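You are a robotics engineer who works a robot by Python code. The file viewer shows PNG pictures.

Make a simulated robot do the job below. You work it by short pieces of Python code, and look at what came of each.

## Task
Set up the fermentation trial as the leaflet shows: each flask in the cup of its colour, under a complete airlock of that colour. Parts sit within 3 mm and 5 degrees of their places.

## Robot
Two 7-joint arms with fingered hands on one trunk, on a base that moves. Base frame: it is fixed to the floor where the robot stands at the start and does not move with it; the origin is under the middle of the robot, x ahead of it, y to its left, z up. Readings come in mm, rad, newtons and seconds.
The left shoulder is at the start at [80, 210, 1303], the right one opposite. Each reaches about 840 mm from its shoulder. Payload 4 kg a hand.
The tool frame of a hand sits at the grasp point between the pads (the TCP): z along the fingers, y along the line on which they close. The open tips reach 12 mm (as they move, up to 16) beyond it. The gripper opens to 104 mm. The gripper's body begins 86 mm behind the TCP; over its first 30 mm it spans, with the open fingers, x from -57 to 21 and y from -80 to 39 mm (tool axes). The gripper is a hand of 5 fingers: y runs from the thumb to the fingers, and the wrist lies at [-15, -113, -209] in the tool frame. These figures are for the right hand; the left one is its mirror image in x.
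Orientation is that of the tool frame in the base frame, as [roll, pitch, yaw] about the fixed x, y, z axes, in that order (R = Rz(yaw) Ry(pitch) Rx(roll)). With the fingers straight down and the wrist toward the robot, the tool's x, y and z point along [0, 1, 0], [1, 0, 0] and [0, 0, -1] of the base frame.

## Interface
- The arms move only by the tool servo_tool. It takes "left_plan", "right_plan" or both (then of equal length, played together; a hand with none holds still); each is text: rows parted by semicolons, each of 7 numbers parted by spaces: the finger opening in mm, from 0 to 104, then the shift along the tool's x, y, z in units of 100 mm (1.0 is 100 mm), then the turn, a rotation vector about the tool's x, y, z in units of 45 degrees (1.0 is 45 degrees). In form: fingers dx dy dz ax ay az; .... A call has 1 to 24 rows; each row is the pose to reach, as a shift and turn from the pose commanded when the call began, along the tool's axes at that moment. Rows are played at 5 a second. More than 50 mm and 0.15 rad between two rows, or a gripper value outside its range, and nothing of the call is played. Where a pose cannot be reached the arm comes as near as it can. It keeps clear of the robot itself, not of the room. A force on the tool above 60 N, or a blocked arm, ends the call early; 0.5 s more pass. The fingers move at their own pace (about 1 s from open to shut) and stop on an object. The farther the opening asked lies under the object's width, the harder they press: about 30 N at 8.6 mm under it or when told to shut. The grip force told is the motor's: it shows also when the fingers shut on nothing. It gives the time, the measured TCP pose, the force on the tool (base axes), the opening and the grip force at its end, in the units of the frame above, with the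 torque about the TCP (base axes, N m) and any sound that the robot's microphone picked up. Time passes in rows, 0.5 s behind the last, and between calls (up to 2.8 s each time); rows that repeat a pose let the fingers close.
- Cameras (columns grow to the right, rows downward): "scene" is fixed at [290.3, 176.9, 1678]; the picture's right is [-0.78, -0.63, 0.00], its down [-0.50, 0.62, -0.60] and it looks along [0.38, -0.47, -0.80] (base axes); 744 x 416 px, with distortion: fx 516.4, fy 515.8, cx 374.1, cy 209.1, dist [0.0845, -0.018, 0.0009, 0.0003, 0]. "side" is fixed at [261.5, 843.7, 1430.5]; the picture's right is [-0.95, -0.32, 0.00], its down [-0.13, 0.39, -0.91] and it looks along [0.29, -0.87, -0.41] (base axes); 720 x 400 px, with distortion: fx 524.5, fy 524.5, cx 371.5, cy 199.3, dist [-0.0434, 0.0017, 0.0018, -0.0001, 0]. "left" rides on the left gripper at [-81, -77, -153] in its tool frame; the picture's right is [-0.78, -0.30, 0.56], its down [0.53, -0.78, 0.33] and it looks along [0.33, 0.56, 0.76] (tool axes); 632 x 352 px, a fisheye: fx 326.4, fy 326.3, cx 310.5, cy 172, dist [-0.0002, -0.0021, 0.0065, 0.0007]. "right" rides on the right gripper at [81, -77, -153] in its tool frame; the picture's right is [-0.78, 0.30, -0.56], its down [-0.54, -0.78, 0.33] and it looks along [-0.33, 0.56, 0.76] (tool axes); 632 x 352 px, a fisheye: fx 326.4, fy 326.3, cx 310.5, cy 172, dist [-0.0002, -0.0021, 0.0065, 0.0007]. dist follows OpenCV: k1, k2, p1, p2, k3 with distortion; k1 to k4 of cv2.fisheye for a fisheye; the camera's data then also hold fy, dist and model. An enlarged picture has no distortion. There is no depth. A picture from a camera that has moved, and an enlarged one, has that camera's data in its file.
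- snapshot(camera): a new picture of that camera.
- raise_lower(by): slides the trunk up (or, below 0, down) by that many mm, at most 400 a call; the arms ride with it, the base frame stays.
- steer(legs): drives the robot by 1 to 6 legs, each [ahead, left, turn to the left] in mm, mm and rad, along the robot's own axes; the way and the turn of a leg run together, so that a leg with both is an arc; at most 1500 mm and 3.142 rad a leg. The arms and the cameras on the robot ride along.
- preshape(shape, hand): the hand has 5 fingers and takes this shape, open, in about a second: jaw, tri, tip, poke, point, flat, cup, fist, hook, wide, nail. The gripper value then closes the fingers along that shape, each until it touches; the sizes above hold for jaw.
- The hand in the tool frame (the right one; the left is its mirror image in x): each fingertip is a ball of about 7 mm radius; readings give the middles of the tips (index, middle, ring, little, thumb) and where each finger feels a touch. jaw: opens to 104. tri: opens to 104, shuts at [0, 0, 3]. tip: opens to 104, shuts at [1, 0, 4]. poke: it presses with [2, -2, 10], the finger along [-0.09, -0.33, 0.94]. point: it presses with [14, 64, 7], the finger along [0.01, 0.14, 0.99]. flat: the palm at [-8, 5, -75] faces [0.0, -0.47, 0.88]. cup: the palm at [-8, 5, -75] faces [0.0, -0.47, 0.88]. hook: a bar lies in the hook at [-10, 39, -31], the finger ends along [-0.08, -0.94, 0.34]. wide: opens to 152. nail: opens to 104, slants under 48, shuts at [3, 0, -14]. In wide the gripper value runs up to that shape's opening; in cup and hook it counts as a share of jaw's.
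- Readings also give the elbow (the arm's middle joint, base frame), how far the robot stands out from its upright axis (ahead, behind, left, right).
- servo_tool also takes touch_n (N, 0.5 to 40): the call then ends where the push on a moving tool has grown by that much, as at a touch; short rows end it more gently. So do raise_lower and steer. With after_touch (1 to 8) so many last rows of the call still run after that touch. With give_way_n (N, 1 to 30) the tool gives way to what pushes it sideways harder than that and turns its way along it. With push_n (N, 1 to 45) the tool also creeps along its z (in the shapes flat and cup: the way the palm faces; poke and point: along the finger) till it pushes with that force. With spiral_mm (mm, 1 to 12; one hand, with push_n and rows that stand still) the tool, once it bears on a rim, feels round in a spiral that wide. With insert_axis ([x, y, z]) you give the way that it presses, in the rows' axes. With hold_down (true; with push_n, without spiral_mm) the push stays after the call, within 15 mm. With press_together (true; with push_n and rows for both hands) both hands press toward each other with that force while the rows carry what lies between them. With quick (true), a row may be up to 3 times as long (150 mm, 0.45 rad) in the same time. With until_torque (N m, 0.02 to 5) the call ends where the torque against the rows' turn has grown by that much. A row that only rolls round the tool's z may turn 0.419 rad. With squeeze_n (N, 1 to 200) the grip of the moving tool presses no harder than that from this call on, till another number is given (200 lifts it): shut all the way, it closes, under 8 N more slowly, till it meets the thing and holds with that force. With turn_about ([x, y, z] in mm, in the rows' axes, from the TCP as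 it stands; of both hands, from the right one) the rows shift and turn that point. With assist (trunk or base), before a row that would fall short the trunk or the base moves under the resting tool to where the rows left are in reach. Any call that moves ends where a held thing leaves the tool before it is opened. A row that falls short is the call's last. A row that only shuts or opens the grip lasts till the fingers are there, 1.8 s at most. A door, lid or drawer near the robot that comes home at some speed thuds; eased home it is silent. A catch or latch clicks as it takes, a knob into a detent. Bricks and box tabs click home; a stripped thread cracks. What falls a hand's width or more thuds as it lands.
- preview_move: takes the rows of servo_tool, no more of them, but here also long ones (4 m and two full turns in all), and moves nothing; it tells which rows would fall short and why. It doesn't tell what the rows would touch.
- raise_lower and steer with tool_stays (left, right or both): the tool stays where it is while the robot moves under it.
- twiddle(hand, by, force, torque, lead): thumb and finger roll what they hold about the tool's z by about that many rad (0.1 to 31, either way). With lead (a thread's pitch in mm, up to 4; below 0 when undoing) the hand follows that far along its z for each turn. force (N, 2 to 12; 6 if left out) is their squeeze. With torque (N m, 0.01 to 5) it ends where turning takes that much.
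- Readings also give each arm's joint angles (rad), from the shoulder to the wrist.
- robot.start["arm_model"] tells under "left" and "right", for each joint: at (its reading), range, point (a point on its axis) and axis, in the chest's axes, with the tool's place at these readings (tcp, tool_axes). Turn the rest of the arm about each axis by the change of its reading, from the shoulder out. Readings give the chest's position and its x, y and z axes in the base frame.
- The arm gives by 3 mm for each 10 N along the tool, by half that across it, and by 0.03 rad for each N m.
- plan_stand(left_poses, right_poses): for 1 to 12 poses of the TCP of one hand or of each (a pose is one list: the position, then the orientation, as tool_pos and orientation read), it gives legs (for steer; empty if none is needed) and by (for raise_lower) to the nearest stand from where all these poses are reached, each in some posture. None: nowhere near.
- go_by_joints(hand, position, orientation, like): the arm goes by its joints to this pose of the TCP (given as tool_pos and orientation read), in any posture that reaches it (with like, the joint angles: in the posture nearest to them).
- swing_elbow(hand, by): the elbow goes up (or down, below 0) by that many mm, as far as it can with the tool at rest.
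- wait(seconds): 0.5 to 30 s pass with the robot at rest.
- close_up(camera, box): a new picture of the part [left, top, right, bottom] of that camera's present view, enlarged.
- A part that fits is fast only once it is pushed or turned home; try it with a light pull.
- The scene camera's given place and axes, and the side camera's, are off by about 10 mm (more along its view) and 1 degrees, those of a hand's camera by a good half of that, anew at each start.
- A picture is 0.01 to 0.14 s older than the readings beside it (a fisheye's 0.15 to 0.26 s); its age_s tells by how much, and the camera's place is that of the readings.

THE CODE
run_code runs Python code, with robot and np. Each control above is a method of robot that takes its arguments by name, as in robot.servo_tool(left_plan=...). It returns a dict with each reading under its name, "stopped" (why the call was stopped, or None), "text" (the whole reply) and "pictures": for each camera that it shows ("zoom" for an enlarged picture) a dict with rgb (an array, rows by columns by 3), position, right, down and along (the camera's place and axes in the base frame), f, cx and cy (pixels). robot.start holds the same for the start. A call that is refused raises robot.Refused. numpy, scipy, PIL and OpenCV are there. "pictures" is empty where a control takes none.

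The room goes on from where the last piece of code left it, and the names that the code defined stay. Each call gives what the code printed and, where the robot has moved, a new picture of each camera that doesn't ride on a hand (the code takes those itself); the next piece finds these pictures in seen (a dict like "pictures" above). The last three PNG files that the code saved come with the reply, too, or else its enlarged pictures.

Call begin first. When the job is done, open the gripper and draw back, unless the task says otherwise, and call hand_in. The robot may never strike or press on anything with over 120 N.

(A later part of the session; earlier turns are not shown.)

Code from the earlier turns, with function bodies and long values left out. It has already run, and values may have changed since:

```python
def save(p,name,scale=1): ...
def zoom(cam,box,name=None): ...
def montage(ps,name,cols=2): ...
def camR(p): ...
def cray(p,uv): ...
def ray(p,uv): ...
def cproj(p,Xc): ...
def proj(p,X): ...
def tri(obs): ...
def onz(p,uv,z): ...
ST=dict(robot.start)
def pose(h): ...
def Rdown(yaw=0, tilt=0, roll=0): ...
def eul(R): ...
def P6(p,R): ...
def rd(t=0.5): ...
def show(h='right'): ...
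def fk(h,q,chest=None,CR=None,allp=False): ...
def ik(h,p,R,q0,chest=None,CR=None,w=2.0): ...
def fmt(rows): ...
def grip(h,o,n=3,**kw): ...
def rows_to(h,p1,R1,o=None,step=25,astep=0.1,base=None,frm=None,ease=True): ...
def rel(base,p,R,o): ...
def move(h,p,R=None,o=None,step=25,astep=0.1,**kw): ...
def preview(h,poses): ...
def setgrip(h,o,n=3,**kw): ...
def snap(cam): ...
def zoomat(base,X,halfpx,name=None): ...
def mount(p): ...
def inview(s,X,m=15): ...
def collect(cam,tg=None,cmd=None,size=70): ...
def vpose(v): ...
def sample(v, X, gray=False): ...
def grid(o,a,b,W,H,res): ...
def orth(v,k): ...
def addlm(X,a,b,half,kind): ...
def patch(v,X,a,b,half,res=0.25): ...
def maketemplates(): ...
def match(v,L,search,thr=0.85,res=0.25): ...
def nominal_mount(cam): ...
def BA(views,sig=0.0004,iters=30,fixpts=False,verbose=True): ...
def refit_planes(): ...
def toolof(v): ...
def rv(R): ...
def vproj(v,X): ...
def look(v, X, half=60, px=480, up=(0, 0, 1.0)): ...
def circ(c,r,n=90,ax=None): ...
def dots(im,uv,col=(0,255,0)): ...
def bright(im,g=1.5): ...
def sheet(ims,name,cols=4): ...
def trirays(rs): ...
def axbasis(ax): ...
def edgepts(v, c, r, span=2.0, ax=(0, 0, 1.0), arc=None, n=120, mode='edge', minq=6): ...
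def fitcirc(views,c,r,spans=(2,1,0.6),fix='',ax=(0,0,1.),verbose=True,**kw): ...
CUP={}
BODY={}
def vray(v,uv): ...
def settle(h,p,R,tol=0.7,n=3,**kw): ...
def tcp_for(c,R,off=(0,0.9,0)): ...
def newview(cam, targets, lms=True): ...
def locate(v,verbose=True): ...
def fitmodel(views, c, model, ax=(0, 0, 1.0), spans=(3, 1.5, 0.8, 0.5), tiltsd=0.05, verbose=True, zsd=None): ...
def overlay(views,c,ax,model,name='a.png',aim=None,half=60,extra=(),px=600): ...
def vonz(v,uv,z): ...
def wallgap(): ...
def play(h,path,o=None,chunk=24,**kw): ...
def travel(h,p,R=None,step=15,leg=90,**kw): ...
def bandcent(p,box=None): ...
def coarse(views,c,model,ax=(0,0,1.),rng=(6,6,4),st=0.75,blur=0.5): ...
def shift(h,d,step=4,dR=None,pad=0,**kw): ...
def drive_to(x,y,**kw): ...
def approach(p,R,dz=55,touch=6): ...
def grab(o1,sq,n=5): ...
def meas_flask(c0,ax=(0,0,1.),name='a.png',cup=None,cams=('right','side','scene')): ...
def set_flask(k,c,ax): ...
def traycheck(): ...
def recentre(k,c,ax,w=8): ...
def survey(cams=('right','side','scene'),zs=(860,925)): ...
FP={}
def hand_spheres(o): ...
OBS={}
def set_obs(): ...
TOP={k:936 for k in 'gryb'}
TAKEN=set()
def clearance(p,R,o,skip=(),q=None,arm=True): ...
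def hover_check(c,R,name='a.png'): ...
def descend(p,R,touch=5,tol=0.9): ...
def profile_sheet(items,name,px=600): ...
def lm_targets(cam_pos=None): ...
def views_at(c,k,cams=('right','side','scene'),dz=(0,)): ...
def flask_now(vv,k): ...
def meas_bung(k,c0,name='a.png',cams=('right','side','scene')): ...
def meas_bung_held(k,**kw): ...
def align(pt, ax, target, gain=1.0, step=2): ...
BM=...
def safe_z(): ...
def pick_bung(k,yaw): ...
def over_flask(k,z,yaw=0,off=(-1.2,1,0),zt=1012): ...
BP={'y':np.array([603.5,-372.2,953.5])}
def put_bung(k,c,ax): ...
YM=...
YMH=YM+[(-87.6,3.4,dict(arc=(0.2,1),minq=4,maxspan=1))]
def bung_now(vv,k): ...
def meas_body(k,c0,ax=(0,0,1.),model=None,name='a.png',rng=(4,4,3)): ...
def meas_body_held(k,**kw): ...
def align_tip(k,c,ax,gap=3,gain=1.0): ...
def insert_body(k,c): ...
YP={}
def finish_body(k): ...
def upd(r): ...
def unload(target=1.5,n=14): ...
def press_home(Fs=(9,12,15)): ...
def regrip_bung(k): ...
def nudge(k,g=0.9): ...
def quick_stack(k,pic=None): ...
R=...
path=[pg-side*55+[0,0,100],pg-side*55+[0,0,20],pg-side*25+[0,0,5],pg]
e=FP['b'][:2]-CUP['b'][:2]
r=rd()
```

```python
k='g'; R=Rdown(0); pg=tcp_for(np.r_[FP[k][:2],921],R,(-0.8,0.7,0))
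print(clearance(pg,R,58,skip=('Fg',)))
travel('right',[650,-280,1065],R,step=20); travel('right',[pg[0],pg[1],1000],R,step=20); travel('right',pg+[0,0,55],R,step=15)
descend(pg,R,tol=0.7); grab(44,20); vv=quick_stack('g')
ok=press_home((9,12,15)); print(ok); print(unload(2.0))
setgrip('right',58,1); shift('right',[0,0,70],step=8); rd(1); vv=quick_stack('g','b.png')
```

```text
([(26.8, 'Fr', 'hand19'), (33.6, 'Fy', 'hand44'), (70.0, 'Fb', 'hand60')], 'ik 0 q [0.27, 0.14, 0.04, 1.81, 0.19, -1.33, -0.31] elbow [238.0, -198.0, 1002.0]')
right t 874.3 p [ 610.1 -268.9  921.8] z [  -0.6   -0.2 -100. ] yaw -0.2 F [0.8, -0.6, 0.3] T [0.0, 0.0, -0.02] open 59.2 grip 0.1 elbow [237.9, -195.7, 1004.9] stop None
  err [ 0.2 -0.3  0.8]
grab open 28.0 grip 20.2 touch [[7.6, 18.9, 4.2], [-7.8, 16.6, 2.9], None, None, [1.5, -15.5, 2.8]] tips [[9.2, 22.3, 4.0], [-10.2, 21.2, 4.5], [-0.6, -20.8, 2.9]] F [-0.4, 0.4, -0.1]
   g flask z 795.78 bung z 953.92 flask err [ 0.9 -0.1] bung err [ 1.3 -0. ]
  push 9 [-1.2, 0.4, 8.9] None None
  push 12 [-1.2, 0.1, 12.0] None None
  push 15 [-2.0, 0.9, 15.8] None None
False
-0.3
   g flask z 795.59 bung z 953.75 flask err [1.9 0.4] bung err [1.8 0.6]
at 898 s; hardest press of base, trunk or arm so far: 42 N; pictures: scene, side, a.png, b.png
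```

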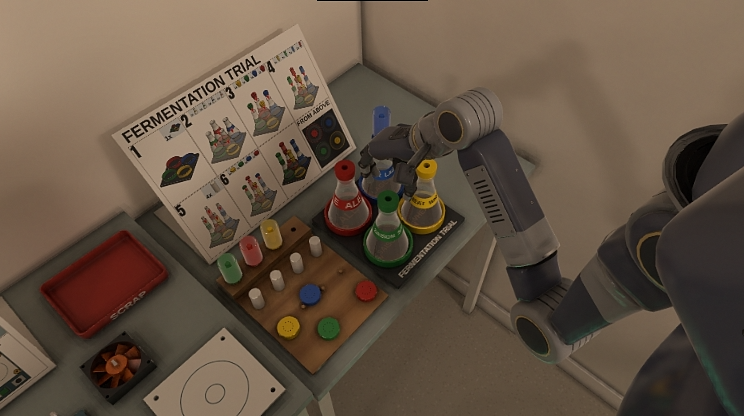

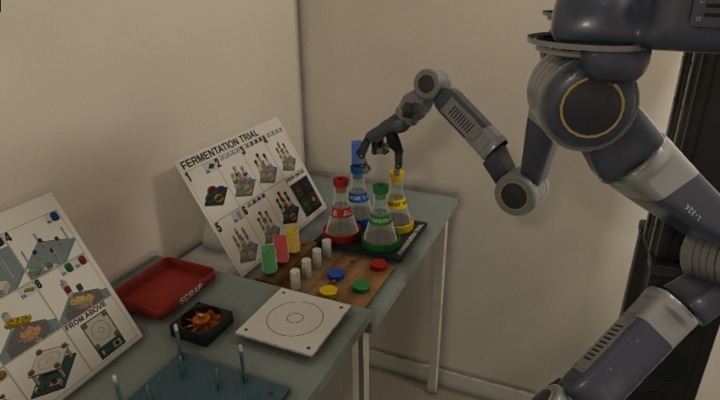

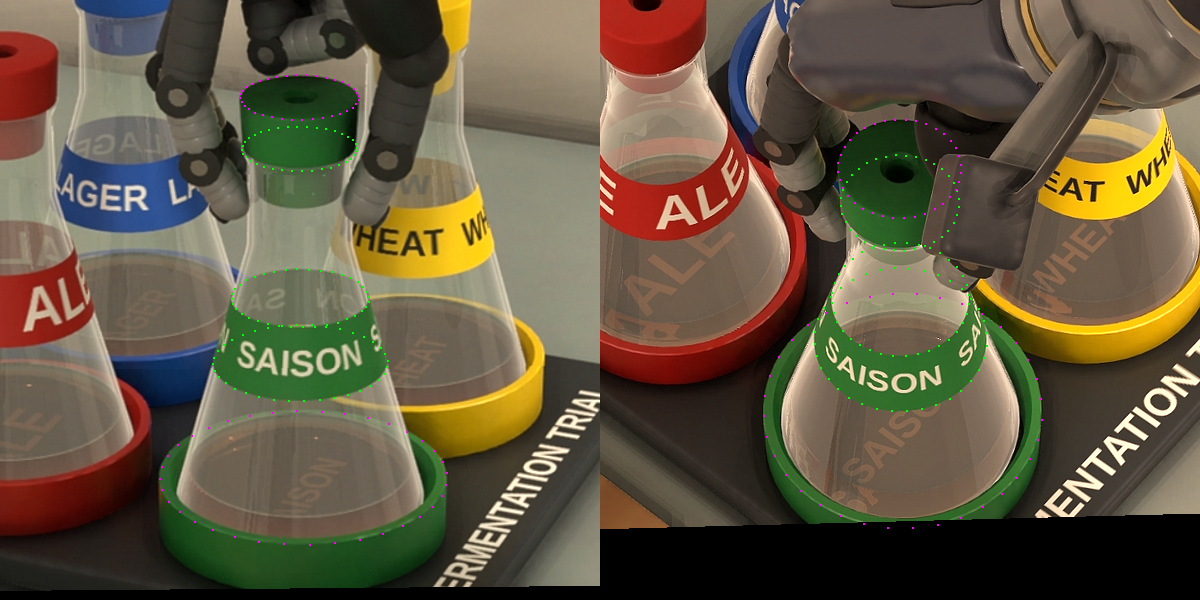

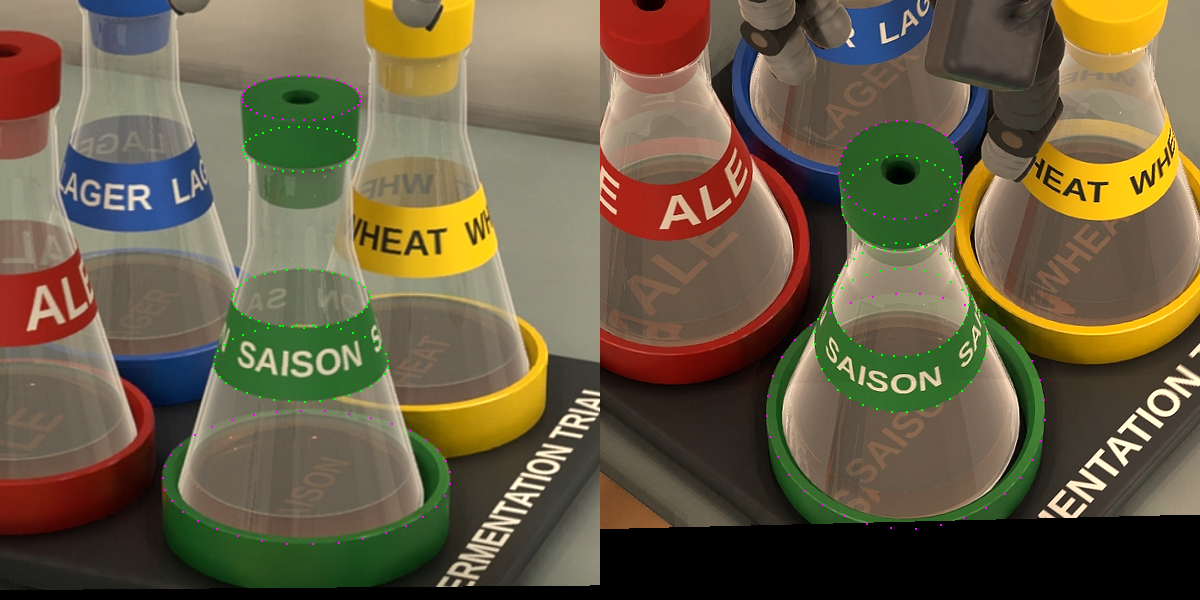

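```python
def pick_body(k,yaw=-10):
    R=Rdown(yaw); pg=tcp_for(np.r_[BODY[k][:2],856.5],R,(-0.8,0.7,0)); print(clearance(pg,R,50,skip=('body'+k,)))
    p=pose('right')[0]; zt=1062
    travel('right',[p[0],p[1],zt],step=15); setgrip('right',50,1)
    travel('right',[700,-130,zt],Rdown(-5),step=25,leg=150); travel('right',[pg[0],pg[1],960],R,step=25); travel('right',pg+[0,0,45],R,step=20)
    descend(pg,R,tol=0.7); grab(40,12)
    r=shift('right',[0,0,30],step=2.5,touch_n=5); assert not r['stopped']
    shift('right',[0,0,60],step=10); show(); assert 20<ST['right_opening']<32
    TAKEN.add(('body',k)); set_obs(); save(snap('right'),'b.png')
def carry_body(k,via):
    R=Rdown(0); p=tcp_for(np.r_[BP[k][:2],1048],R,(-0.3,0.7,0))
    for w in via: travel('right',w,Rdown(-5),step=20,leg=130)
    travel('right',p,R,step=15,leg=130); move('right',p-[0,0,18],R,step=5); rd(1); show()
    return meas_body_held(k)
pick_body('r'); c,ax,vv=carry_body('r',[[740,-120,1048]])
```

```text
([(19.4, 'bodyy', 'hand45'), (22.5, 'flo1', 'hand24'), (29.9, 'bodyg', 'hand0')], 'ik 0 q [-0.22, 0.68, -0.09, 0.85, -0.27, -0.96, 0.57] elbow [387.0, -157.0, 1057.0]')
right t 914.5 p [789.1 -78.1 856.2] z [  -0.5    0.8 -100. ] yaw -10.0 F [-0.2, -0.1, 1.0] T [-0.01, 0.01, 0.01] open 49.4 grip 0.0 elbow [387.1, -162.3, 1055.8] stop None
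  err [-0.5 -0.5 -0.3]
grab open 24.5 grip 12.1 touch [[8.3, 14.8, 3.3], [-7.1, 12.9, 3.4], None, None, [0.4, -16.0, 2.8]] tips [[9.0, 19.3, 3.2], [-9.2, 18.3, 3.6], [-0.2, -20.5, 3.0]] F [0.1, 0.2, -0.4]
right t 922.2 p [788.4 -79.  945.4] z [  -0.5    0.8 -100. ] yaw -10.0 F [-0.1, 0.0, -0.7] T [-0.01, -0.01, 0.01] open 23.6 grip 12.1 elbow [399.9, -159.8, 1065.6] stop None
right t 931.7 p [ 718.8 -277.7 1028.1] z [   0.4    0.6 -100. ] yaw 0.2 F [0.0, 0.0, 0.4] T [0.03, -0.01, -0.04] open 24.7 grip 12.0 elbow [374.5, -227.2, 1048.7] stop None
  located with 21 corr [-0.2 -0.4  0.2  1.1 -0.8 -0.3] rms 0.39
  model [720.21, -276.38, 1046.17] tilt deg [-0.83, 0.69] inliers {0: '13/18', 1: '13/19', 2: '54/57', 3: '30/39', 4: '25/29', 10: '41/42', 11: '1/4', 12: '18/19', 13: '32/37', 14: '14/14', 20: '18/25', 21: '23/29', 22: '8/14', 23: '28/37', 24: '14/28'}
  model [719.81, -277.28, 953.78] tilt deg [0.02, 0.1] inliers {0: '28/28', 1: '44/53', 2: '30/36', 10: '54/54', 11: '54/54', 12: '52/52', 20: '51/52', 21: '54/54', 22: '50/52'}
  bung r err to cup [-0.4 -0.5]
rim err [0.4 0.9] tip err [ 1.7 -0.2] rim z 1046.2 tip above bung 4.8
at 932 s; hardest press of base, trunk or arm so far: 42 N; pictures: scene, side, b.png, a.png
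```

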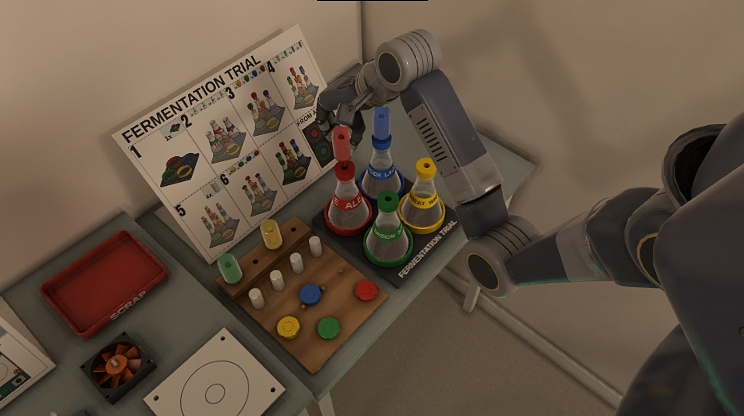

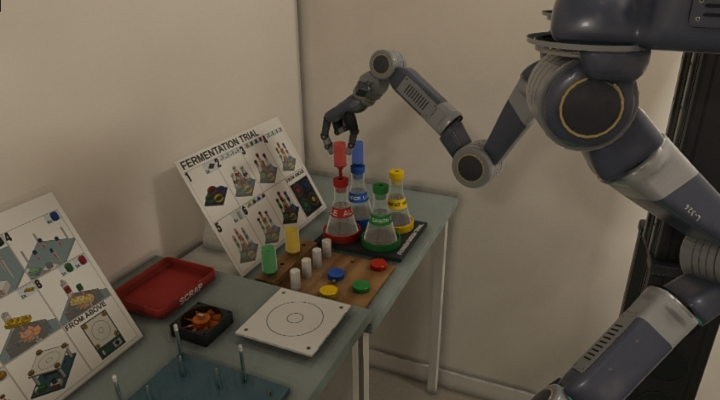

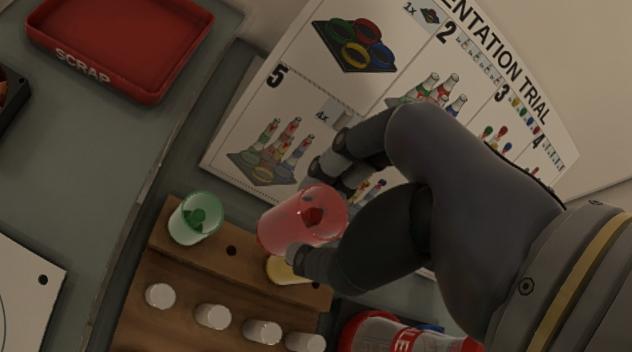

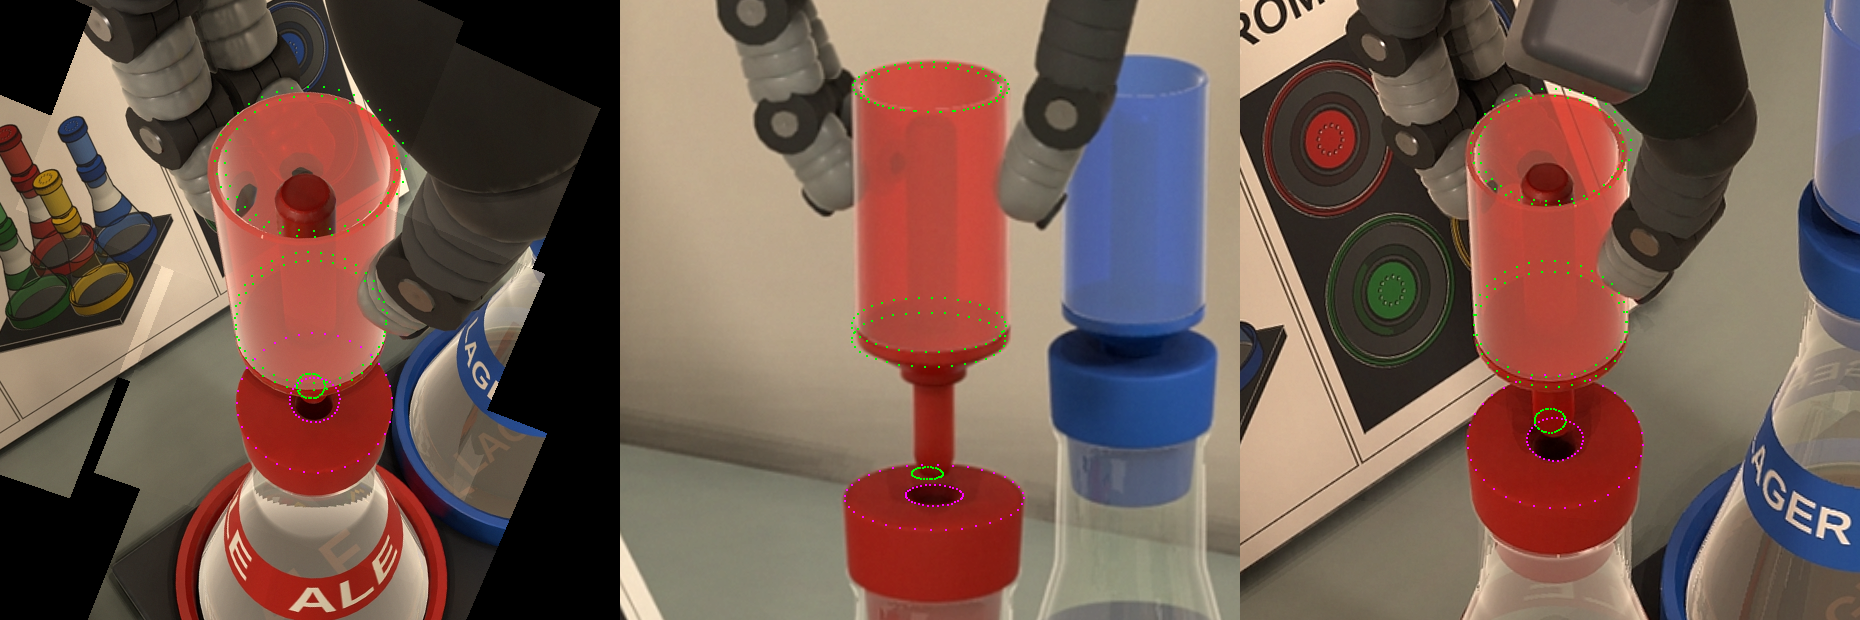

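```python
def fit_body(vv,c0,ax,model,rng=(4,4,2.5)):
    ax=np.array(ax,float)
    top=coarse(vv,c0,[YM[0],(-0.55,14.8,dict(arc=(-1,1)))],ax,rng=rng,st=0.4,blur=0.35)
    bot=coarse(vv,np.r_[c0[:2],top[2]],[YM[2],YM[3]],ax,rng=(5,5,0.4),st=0.4,blur=0.35)-55*ax
    a=(top-bot)/np.linalg.norm(top-bot)
    return fitmodel(vv,top,model,a,spans=(0.8,0.6,0.5),tiltsd=0.1)
def meas_body(k,c0,ax=(0,0,1.),model=None,name='a.png',rng=(4,4,2.5),vv=None):
    model=model or YMH
    if vv is None:
        vv=[newview('right',[(c0-[0,0,20],40),(c0-[0,0,75],40),(np.r_[CUP[k][:2],865],40)]+lm_targets())]
        for cam in('side','scene'): vv.append(newview(cam,[(c0-[0,0,25],30),(c0-[0,0,85],30),(np.r_[CUP[k][:2],865],30)]))
    c,ax=fit_body(vv,c0,ax,model,rng)
    BP[k]=coarse(vv,BP[k],[BM[0],BM[2],BM[3]],rng=(2.4,2.4,0),st=0.4); b=bung_now(vv,k)
    overlay(vv,c,ax,model,name,aim=c-[0,0,50],half=66,extra=[(b,6.15),(b-[0,0,0.4],19.3)],px=620)
    print('rim err',c[:2]-b[:2],'tip err',(c-ax*87.6)[:2]-b[:2],'rim z',round(c[2],1),'tip above bung',round(c[2]-87.6-b[2],1))
    return c,ax,vv
c,ax,vv=meas_body_held('r',vv=vv)
```

```text
model [719.28, -273.97, 1046.9] tilt deg [-0.13, 1.81] inliers {0: '56/57', 1: '55/58', 2: '45/49', 3: '55/55', 4: '51/51', 10: '57/57', 11: '2/3', 12: '17/24', 13: '42/46', 14: '45/52', 20: '58/60', 21: '58/58', 22: '53/54', 23: '57/57', 24: '53/53'}
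  model [719.82, -277.28, 953.78] tilt deg [0.01, 0.11] inliers {0: '28/28', 1: '44/53', 2: '29/37', 10: '54/54', 11: '54/54', 12: '52/52', 20: '51/52', 21: '54/54', 22: '50/52'}
  bung r err to cup [-0.4 -0.5]
rim err [-0.5  3.3] tip err [-0.3  0.5] rim z 1046.9 tip above bung 5.5
at 932 s; hardest press of base, trunk or arm so far: 42 N; pictures: a.png
```

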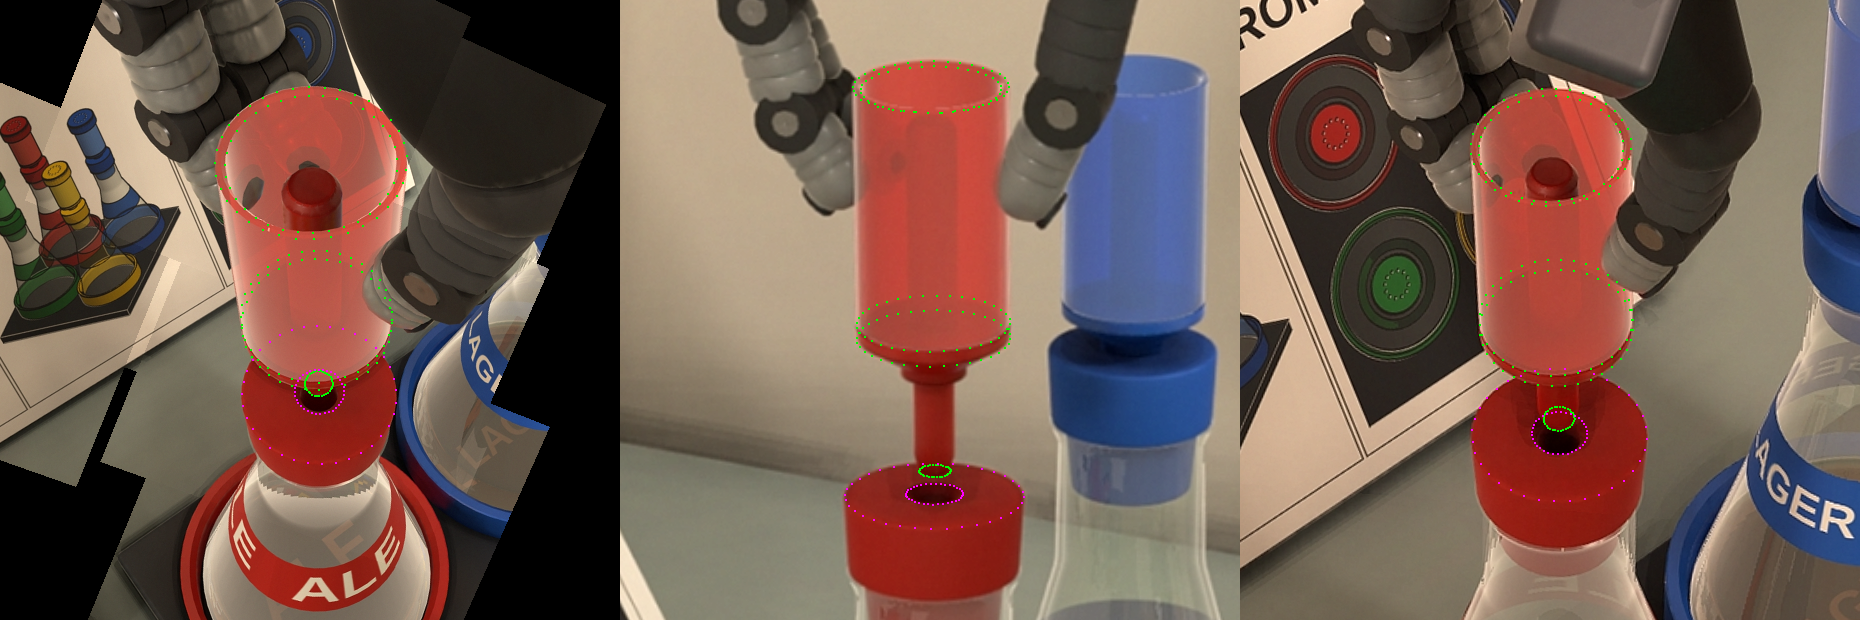

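```python
def meas_body_held(k,**kw):
    p,R=pose('right'); return meas_body(k,p+R@np.array([-0.3,0.7,-18]),(0,0,1.),**kw)
def seat_body(k,c,ax):
    for i in range(3):
        align_tip(k,c,ax); c,ax,vv=meas_body_held(k)
        e=np.linalg.norm((c-ax*87.6)[:2]-BP[k][:2]); t=np.degrees(np.arccos(ax[2]))
        if e<0.9 and t<1.0: break
    else: raise RuntimeError('not aligned')
    ST['heard']=None
    est=insert_body(k,c); assert est<1021
    ok=ST['heard'] or press_home((5,8,11)); print('snap',ok,unload(2.0))
    setgrip('right',52,1); shift('right',[0,0,45],step=7); rd(1.5)
    c,ax,vv=meas_body(k,BP[k]+[0,0,65.2],model=YM,name='c.png',rng=(3,3,1.2)); YP[k]=(c,ax); TOP[k]=1020; set_obs()
    print('rim err to cup',c[:2]-CUP[k][:2]); return c,ax,vv
c,ax,vv=seat_body('r',c,ax)
```

```text
located with 21 corr [ 0.1 -0.7 -0.   0.3  0.1 -0.9] rms 0.4
  model [718.85, -277.4, 1045.11] tilt deg [-0.25, -0.06] inliers {0: '56/58', 1: '58/59', 2: '46/49', 3: '55/55', 4: '49/51', 10: '43/51', 11: '1/1', 12: '29/35', 13: '35/38', 14: '47/49', 20: '53/60', 21: '55/56', 22: '42/55', 23: '54/55', 24: '52/52'}
  model [719.77, -277.31, 953.74] tilt deg [-0.03, -0.1] inliers {0: '26/28', 1: '45/45', 2: '17/29', 10: '55/55', 11: '50/54', 12: '50/50', 20: '51/51', 21: '52/52', 22: '51/52'}
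  bung r err to cup [-0.5 -0.5]
rim err [-0.9 -0.1] tip err [-0.5  0. ] rim z 1045.1 tip above bung 3.8
  HEARD snap at 938.7
  ! heard: snap
STOPPED stopped in row 24 (right hand): the force on the tool changed by as much as was asked; the commanded pose now lies on the row's line, as far along as the tool got
right t 939.2 p [ 718.7 -278.4  999.2] z [  0.4   3.7 -99.9] yaw 0.1 F [0.2, -0.4, 1.0] T [0.02, -0.01, 0.01] open 24.6 grip 11.9 elbow [363.7, -226.4, 1042.4] stop None
[0.19, -0.62, 2.26] rim z est 1018.1119141331321
snap snap 0.67
  located with 23 corr [ 0.  -0.6  0.  -0.  -0.9 -1. ] rms 0.36
  model [719.88, -276.95, 1019.04] tilt deg [0.01, 0.19] inliers {0: '58/58', 1: '58/58', 2: '48/50', 3: '57/57', 10: '54/54', 11: '1/2', 12: '14/21', 13: '48/51', 20: '57/58', 21: '55/57', 22: '55/55', 23: '55/56'}
  model [719.91, -277.14, 953.7] tilt deg [0.06, -0.17] inliers {0: '20/36', 1: '45/46', 2: '9/18', 10: '39/39', 11: '47/52', 12: '52/52', 20: '26/29', 21: '53/53', 22: '51/52'}
  bung r err to cup [-0.3 -0.3]
rim err [-0.   0.2] tip err [-0.  -0.1] rim z 1019.0 tip above bung -22.3
rim err to cup [-0.3 -0.1]
at 946 s; hardest press of base, trunk or arm so far: 42 N; pictures: scene, side, a.png, c.png
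```

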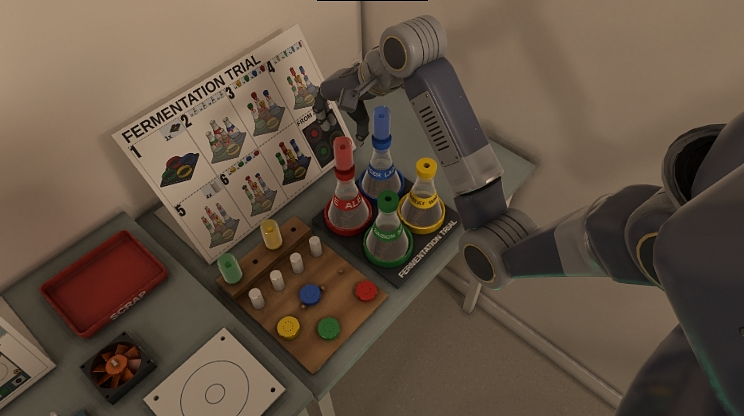

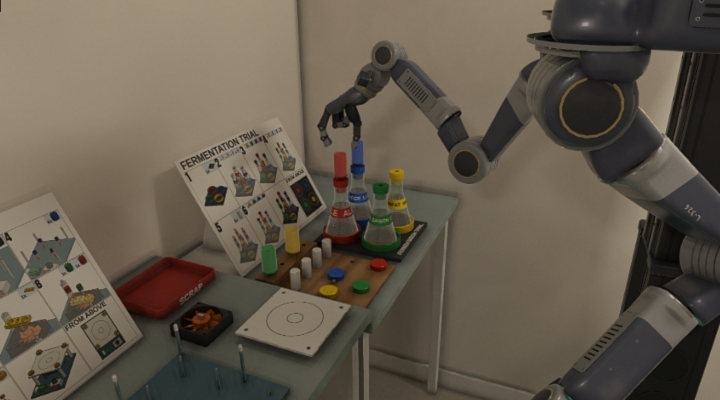

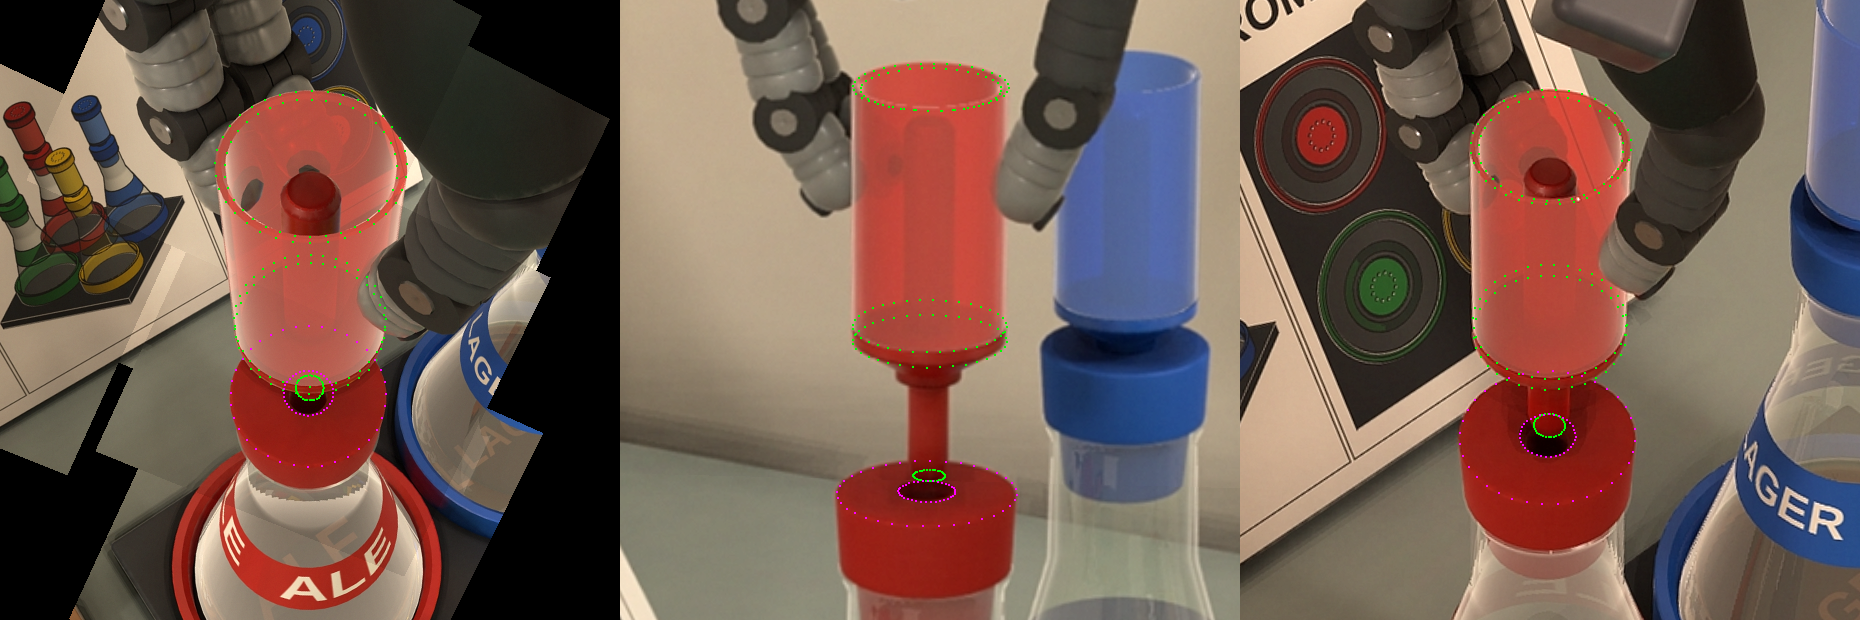

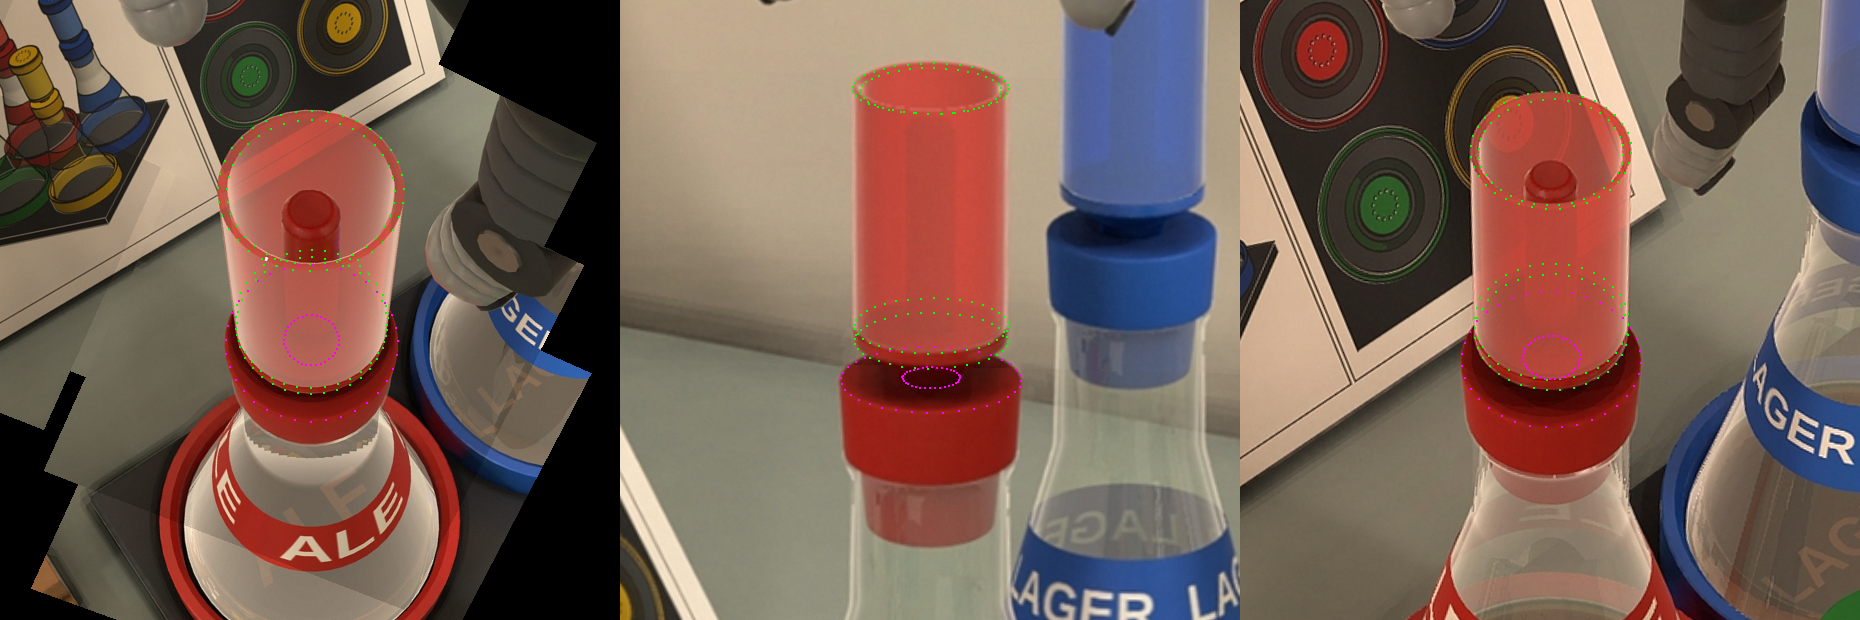

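```python
pick_body('y'); 
for w in ([740,-120,1048],[612,-140,1048],[608,-270,1048]): print(clearance(np.array(w,float),Rdown(-5),30))
c,ax,vv=carry_body('y',[[740,-120,1048],[612,-140,1048]])
```

```text
([(22.5, 'flo2', 'hand24'), (42.4, 'flo1', 'hand24'), (48.9, 'flo3', 'hand24')], 'ik 0 q [-0.13, 0.63, -0.07, 0.93, -0.21, -0.96, 0.43] elbow [376.0, -175.0, 1048.0]')
right t 960.0 p [ 787.7 -126.7  856.5] z [   0.3   -0.4 -100. ] yaw -10.4 F [-0.4, 0.4, -0.3] T [-0.02, 0.02, 0.0] open 50.9 grip 0.0 elbow [377.6, -175.1, 1048.6] stop None
  err [1.6 0.7 0. ]
grab open 24.7 grip 11.8 touch [[6.5, 14.1, 4.4], [-7.2, 14.0, 3.6], None, None, [1.8, -17.2, 3.1]] tips [[9.7, 18.3, 4.1], [-9.3, 18.2, 3.9], [0.2, -22.2, 3.4]] F [-0.9, 1.0, -0.4]
right t 968.3 p [ 787.3 -127.7  948.2] z [   0.2   -0.4 -100. ] yaw -10.2 F [-0.7, -1.1, -0.3] T [0.0, -0.04, -0.01] open 24.1 grip 12.4 elbow [389.9, -175.0, 1059.1] stop None
([(111.2, 'Fr', 'hand45'), (169.8, 'Fg', 'arm0'), (177.8, 'bodyg', 'hand0')], 'ik 0 q [-0.11, 0.73, -0.09, 1.47, -0.11, -1.57, 0.24] elbow [400.0, -175.0, 1065.0]')
([(120.6, 'Fr', 'hand45'), (127.7, 'Fg', 'hand12'), (193.6, 'Fb', 'hand45')], 'ik 0 q [-0.09, 0.41, -0.09, 2.01, -0.13, -1.79, 0.2] elbow [318.0, -186.0, 1019.0]')
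([(63.5, 'Fr', 'hand3'), (83.5, 'Fg', 'hand0'), (101.3, 'Fb', 'hand15')], 'ik 0 q [0.22, 0.42, 0.08, 1.99, 0.1, -1.78, -0.16] elbow [319.0, -214.0, 1020.0]')
right t 980.1 p [ 600.8 -372.6 1029.5] z [  -0.9    0.4 -100. ] yaw 0.1 F [-0.4, 0.3, -0.2] T [-0.02, 0.0, 0.04] open 24.8 grip 12.4 elbow [332.1, -245.6, 1029.0] stop None
  located with 26 corr [-0.2  0.3 -0.  -1.4 -1.1 -0.3] rms 0.34
  model [599.92, -372.65, 1047.41] tilt deg [0.26, 0.11] inliers {0: '33/37', 1: '41/42', 2: '46/49', 3: '42/47', 4: '51/52', 10: '40/43', 11: '1/1', 12: '26/33', 13: '33/33', 14: '52/52', 20: '57/59', 21: '59/59', 22: '48/49', 23: '27/50', 24: '53/53'}
  model [602.63, -373.05, 953.83] tilt deg [-0.1, 0.04] inliers {0: '26/28', 1: '42/50', 2: '30/36', 10: '54/54', 11: '39/42', 12: '45/45', 20: '52/56', 21: '37/38', 22: '48/50'}
  bung y err to cup [-0.4 -0.5]
rim err [-2.7  0.4] tip err [-3.1  0.2] rim z 1047.4 tip above bung 6.0
at 980 s; hardest press of base, trunk or arm so far: 42 N; pictures: scene, side, b.png, a.png
```

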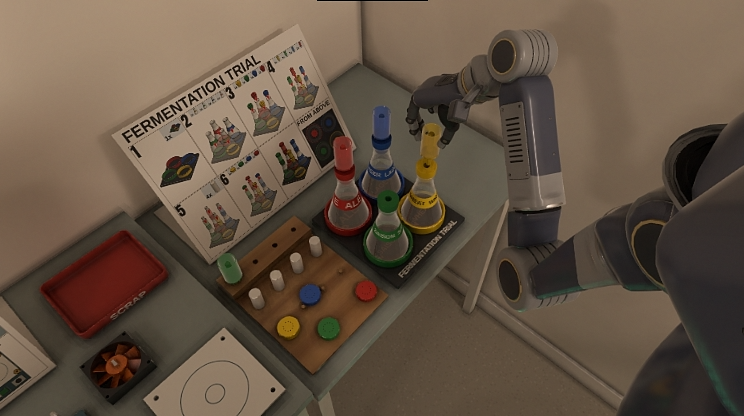

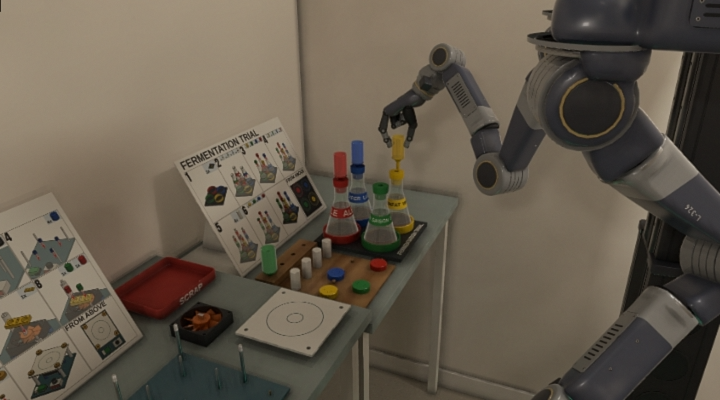

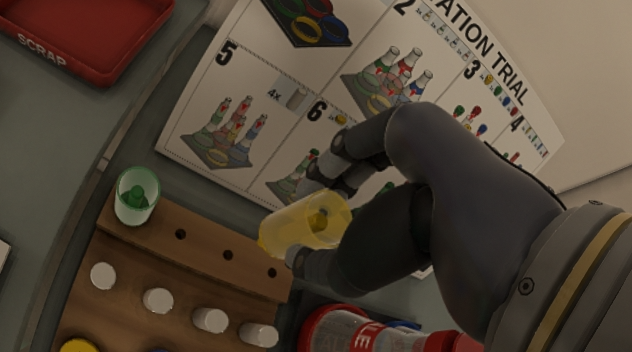

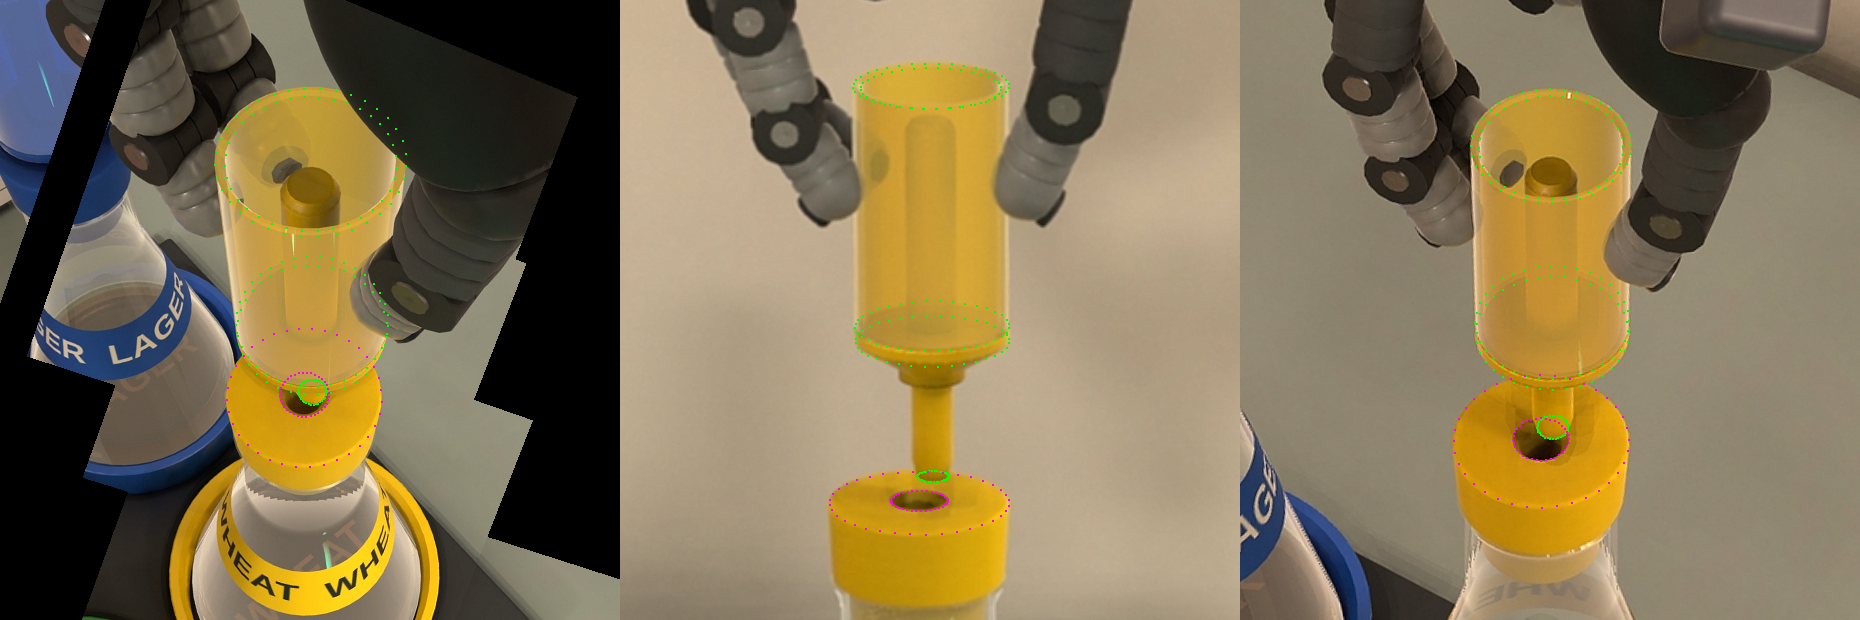

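```python
c,ax,vv=seat_body('y',c,ax)
```

```text
located with 27 corr [ 0.  -0.2 -1.3 -0.4 -1.1  1. ] rms 0.43
  model [603.1, -372.99, 1044.3] tilt deg [-0.02, -0.29] inliers {0: '36/37', 1: '41/42', 2: '44/53', 3: '40/44', 4: '51/52', 10: '41/44', 11: '2/3', 12: '25/29', 13: '18/19', 14: '35/37', 20: '55/59', 21: '59/59', 22: '37/38', 23: '38/53', 24: '52/52'}
  model [602.66, -373.11, 953.78] tilt deg [0.01, -0.05] inliers {0: '28/30', 1: '45/52', 2: '29/36', 10: '50/51', 11: '43/48', 12: '47/47', 20: '50/55', 21: '35/36', 22: '50/52'}
  bung y err to cup [-0.3 -0.6]
rim err [0.4 0.1] tip err [0.5 0.6] rim z 1044.3 tip above bung 2.9
  HEARD snap at 987.7
  ! heard: snap
STOPPED stopped in row 24 (right hand): the force on the tool changed by as much as was asked; the commanded pose now lies on the row's line, as far along as the tool got
right t 988.2 p [ 602.9 -372.1 1001.6] z [  -0.1    1.  -100. ] yaw 0.1 F [-1.3, 0.7, 1.8] T [0.0, -0.01, -0.05] open 25.4 grip 11.8 elbow [316.5, -230.2, 1020.0] stop None
[-0.58, 0.09, 0.91] rim z est 1017.8982129264186
snap snap 1.04
  located with 29 corr [ 0.3 -0.4 -0.1 -0.2 -0.8  1.2] rms 0.35
  model [602.68, -373.12, 1019.24] tilt deg [-0.13, 0.21] inliers {0: '60/60', 1: '60/60', 2: '56/56', 3: '45/48', 10: '42/43', 11: '1/2', 12: '16/19', 13: '35/35', 20: '56/60', 21: '60/60', 22: '56/56', 23: '49/50'}
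  model [602.78, -373.38, 953.81] tilt deg [-0.23, -0.05] inliers {0: '33/39', 1: '44/48', 2: '25/32', 10: '36/39', 11: '30/35', 12: '42/43', 20: '26/29', 21: '36/37', 22: '48/49'}
  bung y err to cup [-0.2 -0.9]
rim err [-0.1  0.3] tip err [ 0.1 -0.1] rim z 1019.2 tip above bung -22.2
rim err to cup [-0.3 -0.6]
at 994 s; hardest press of base, trunk or arm so far: 42 N; pictures: scene, side, a.png, c.png
```

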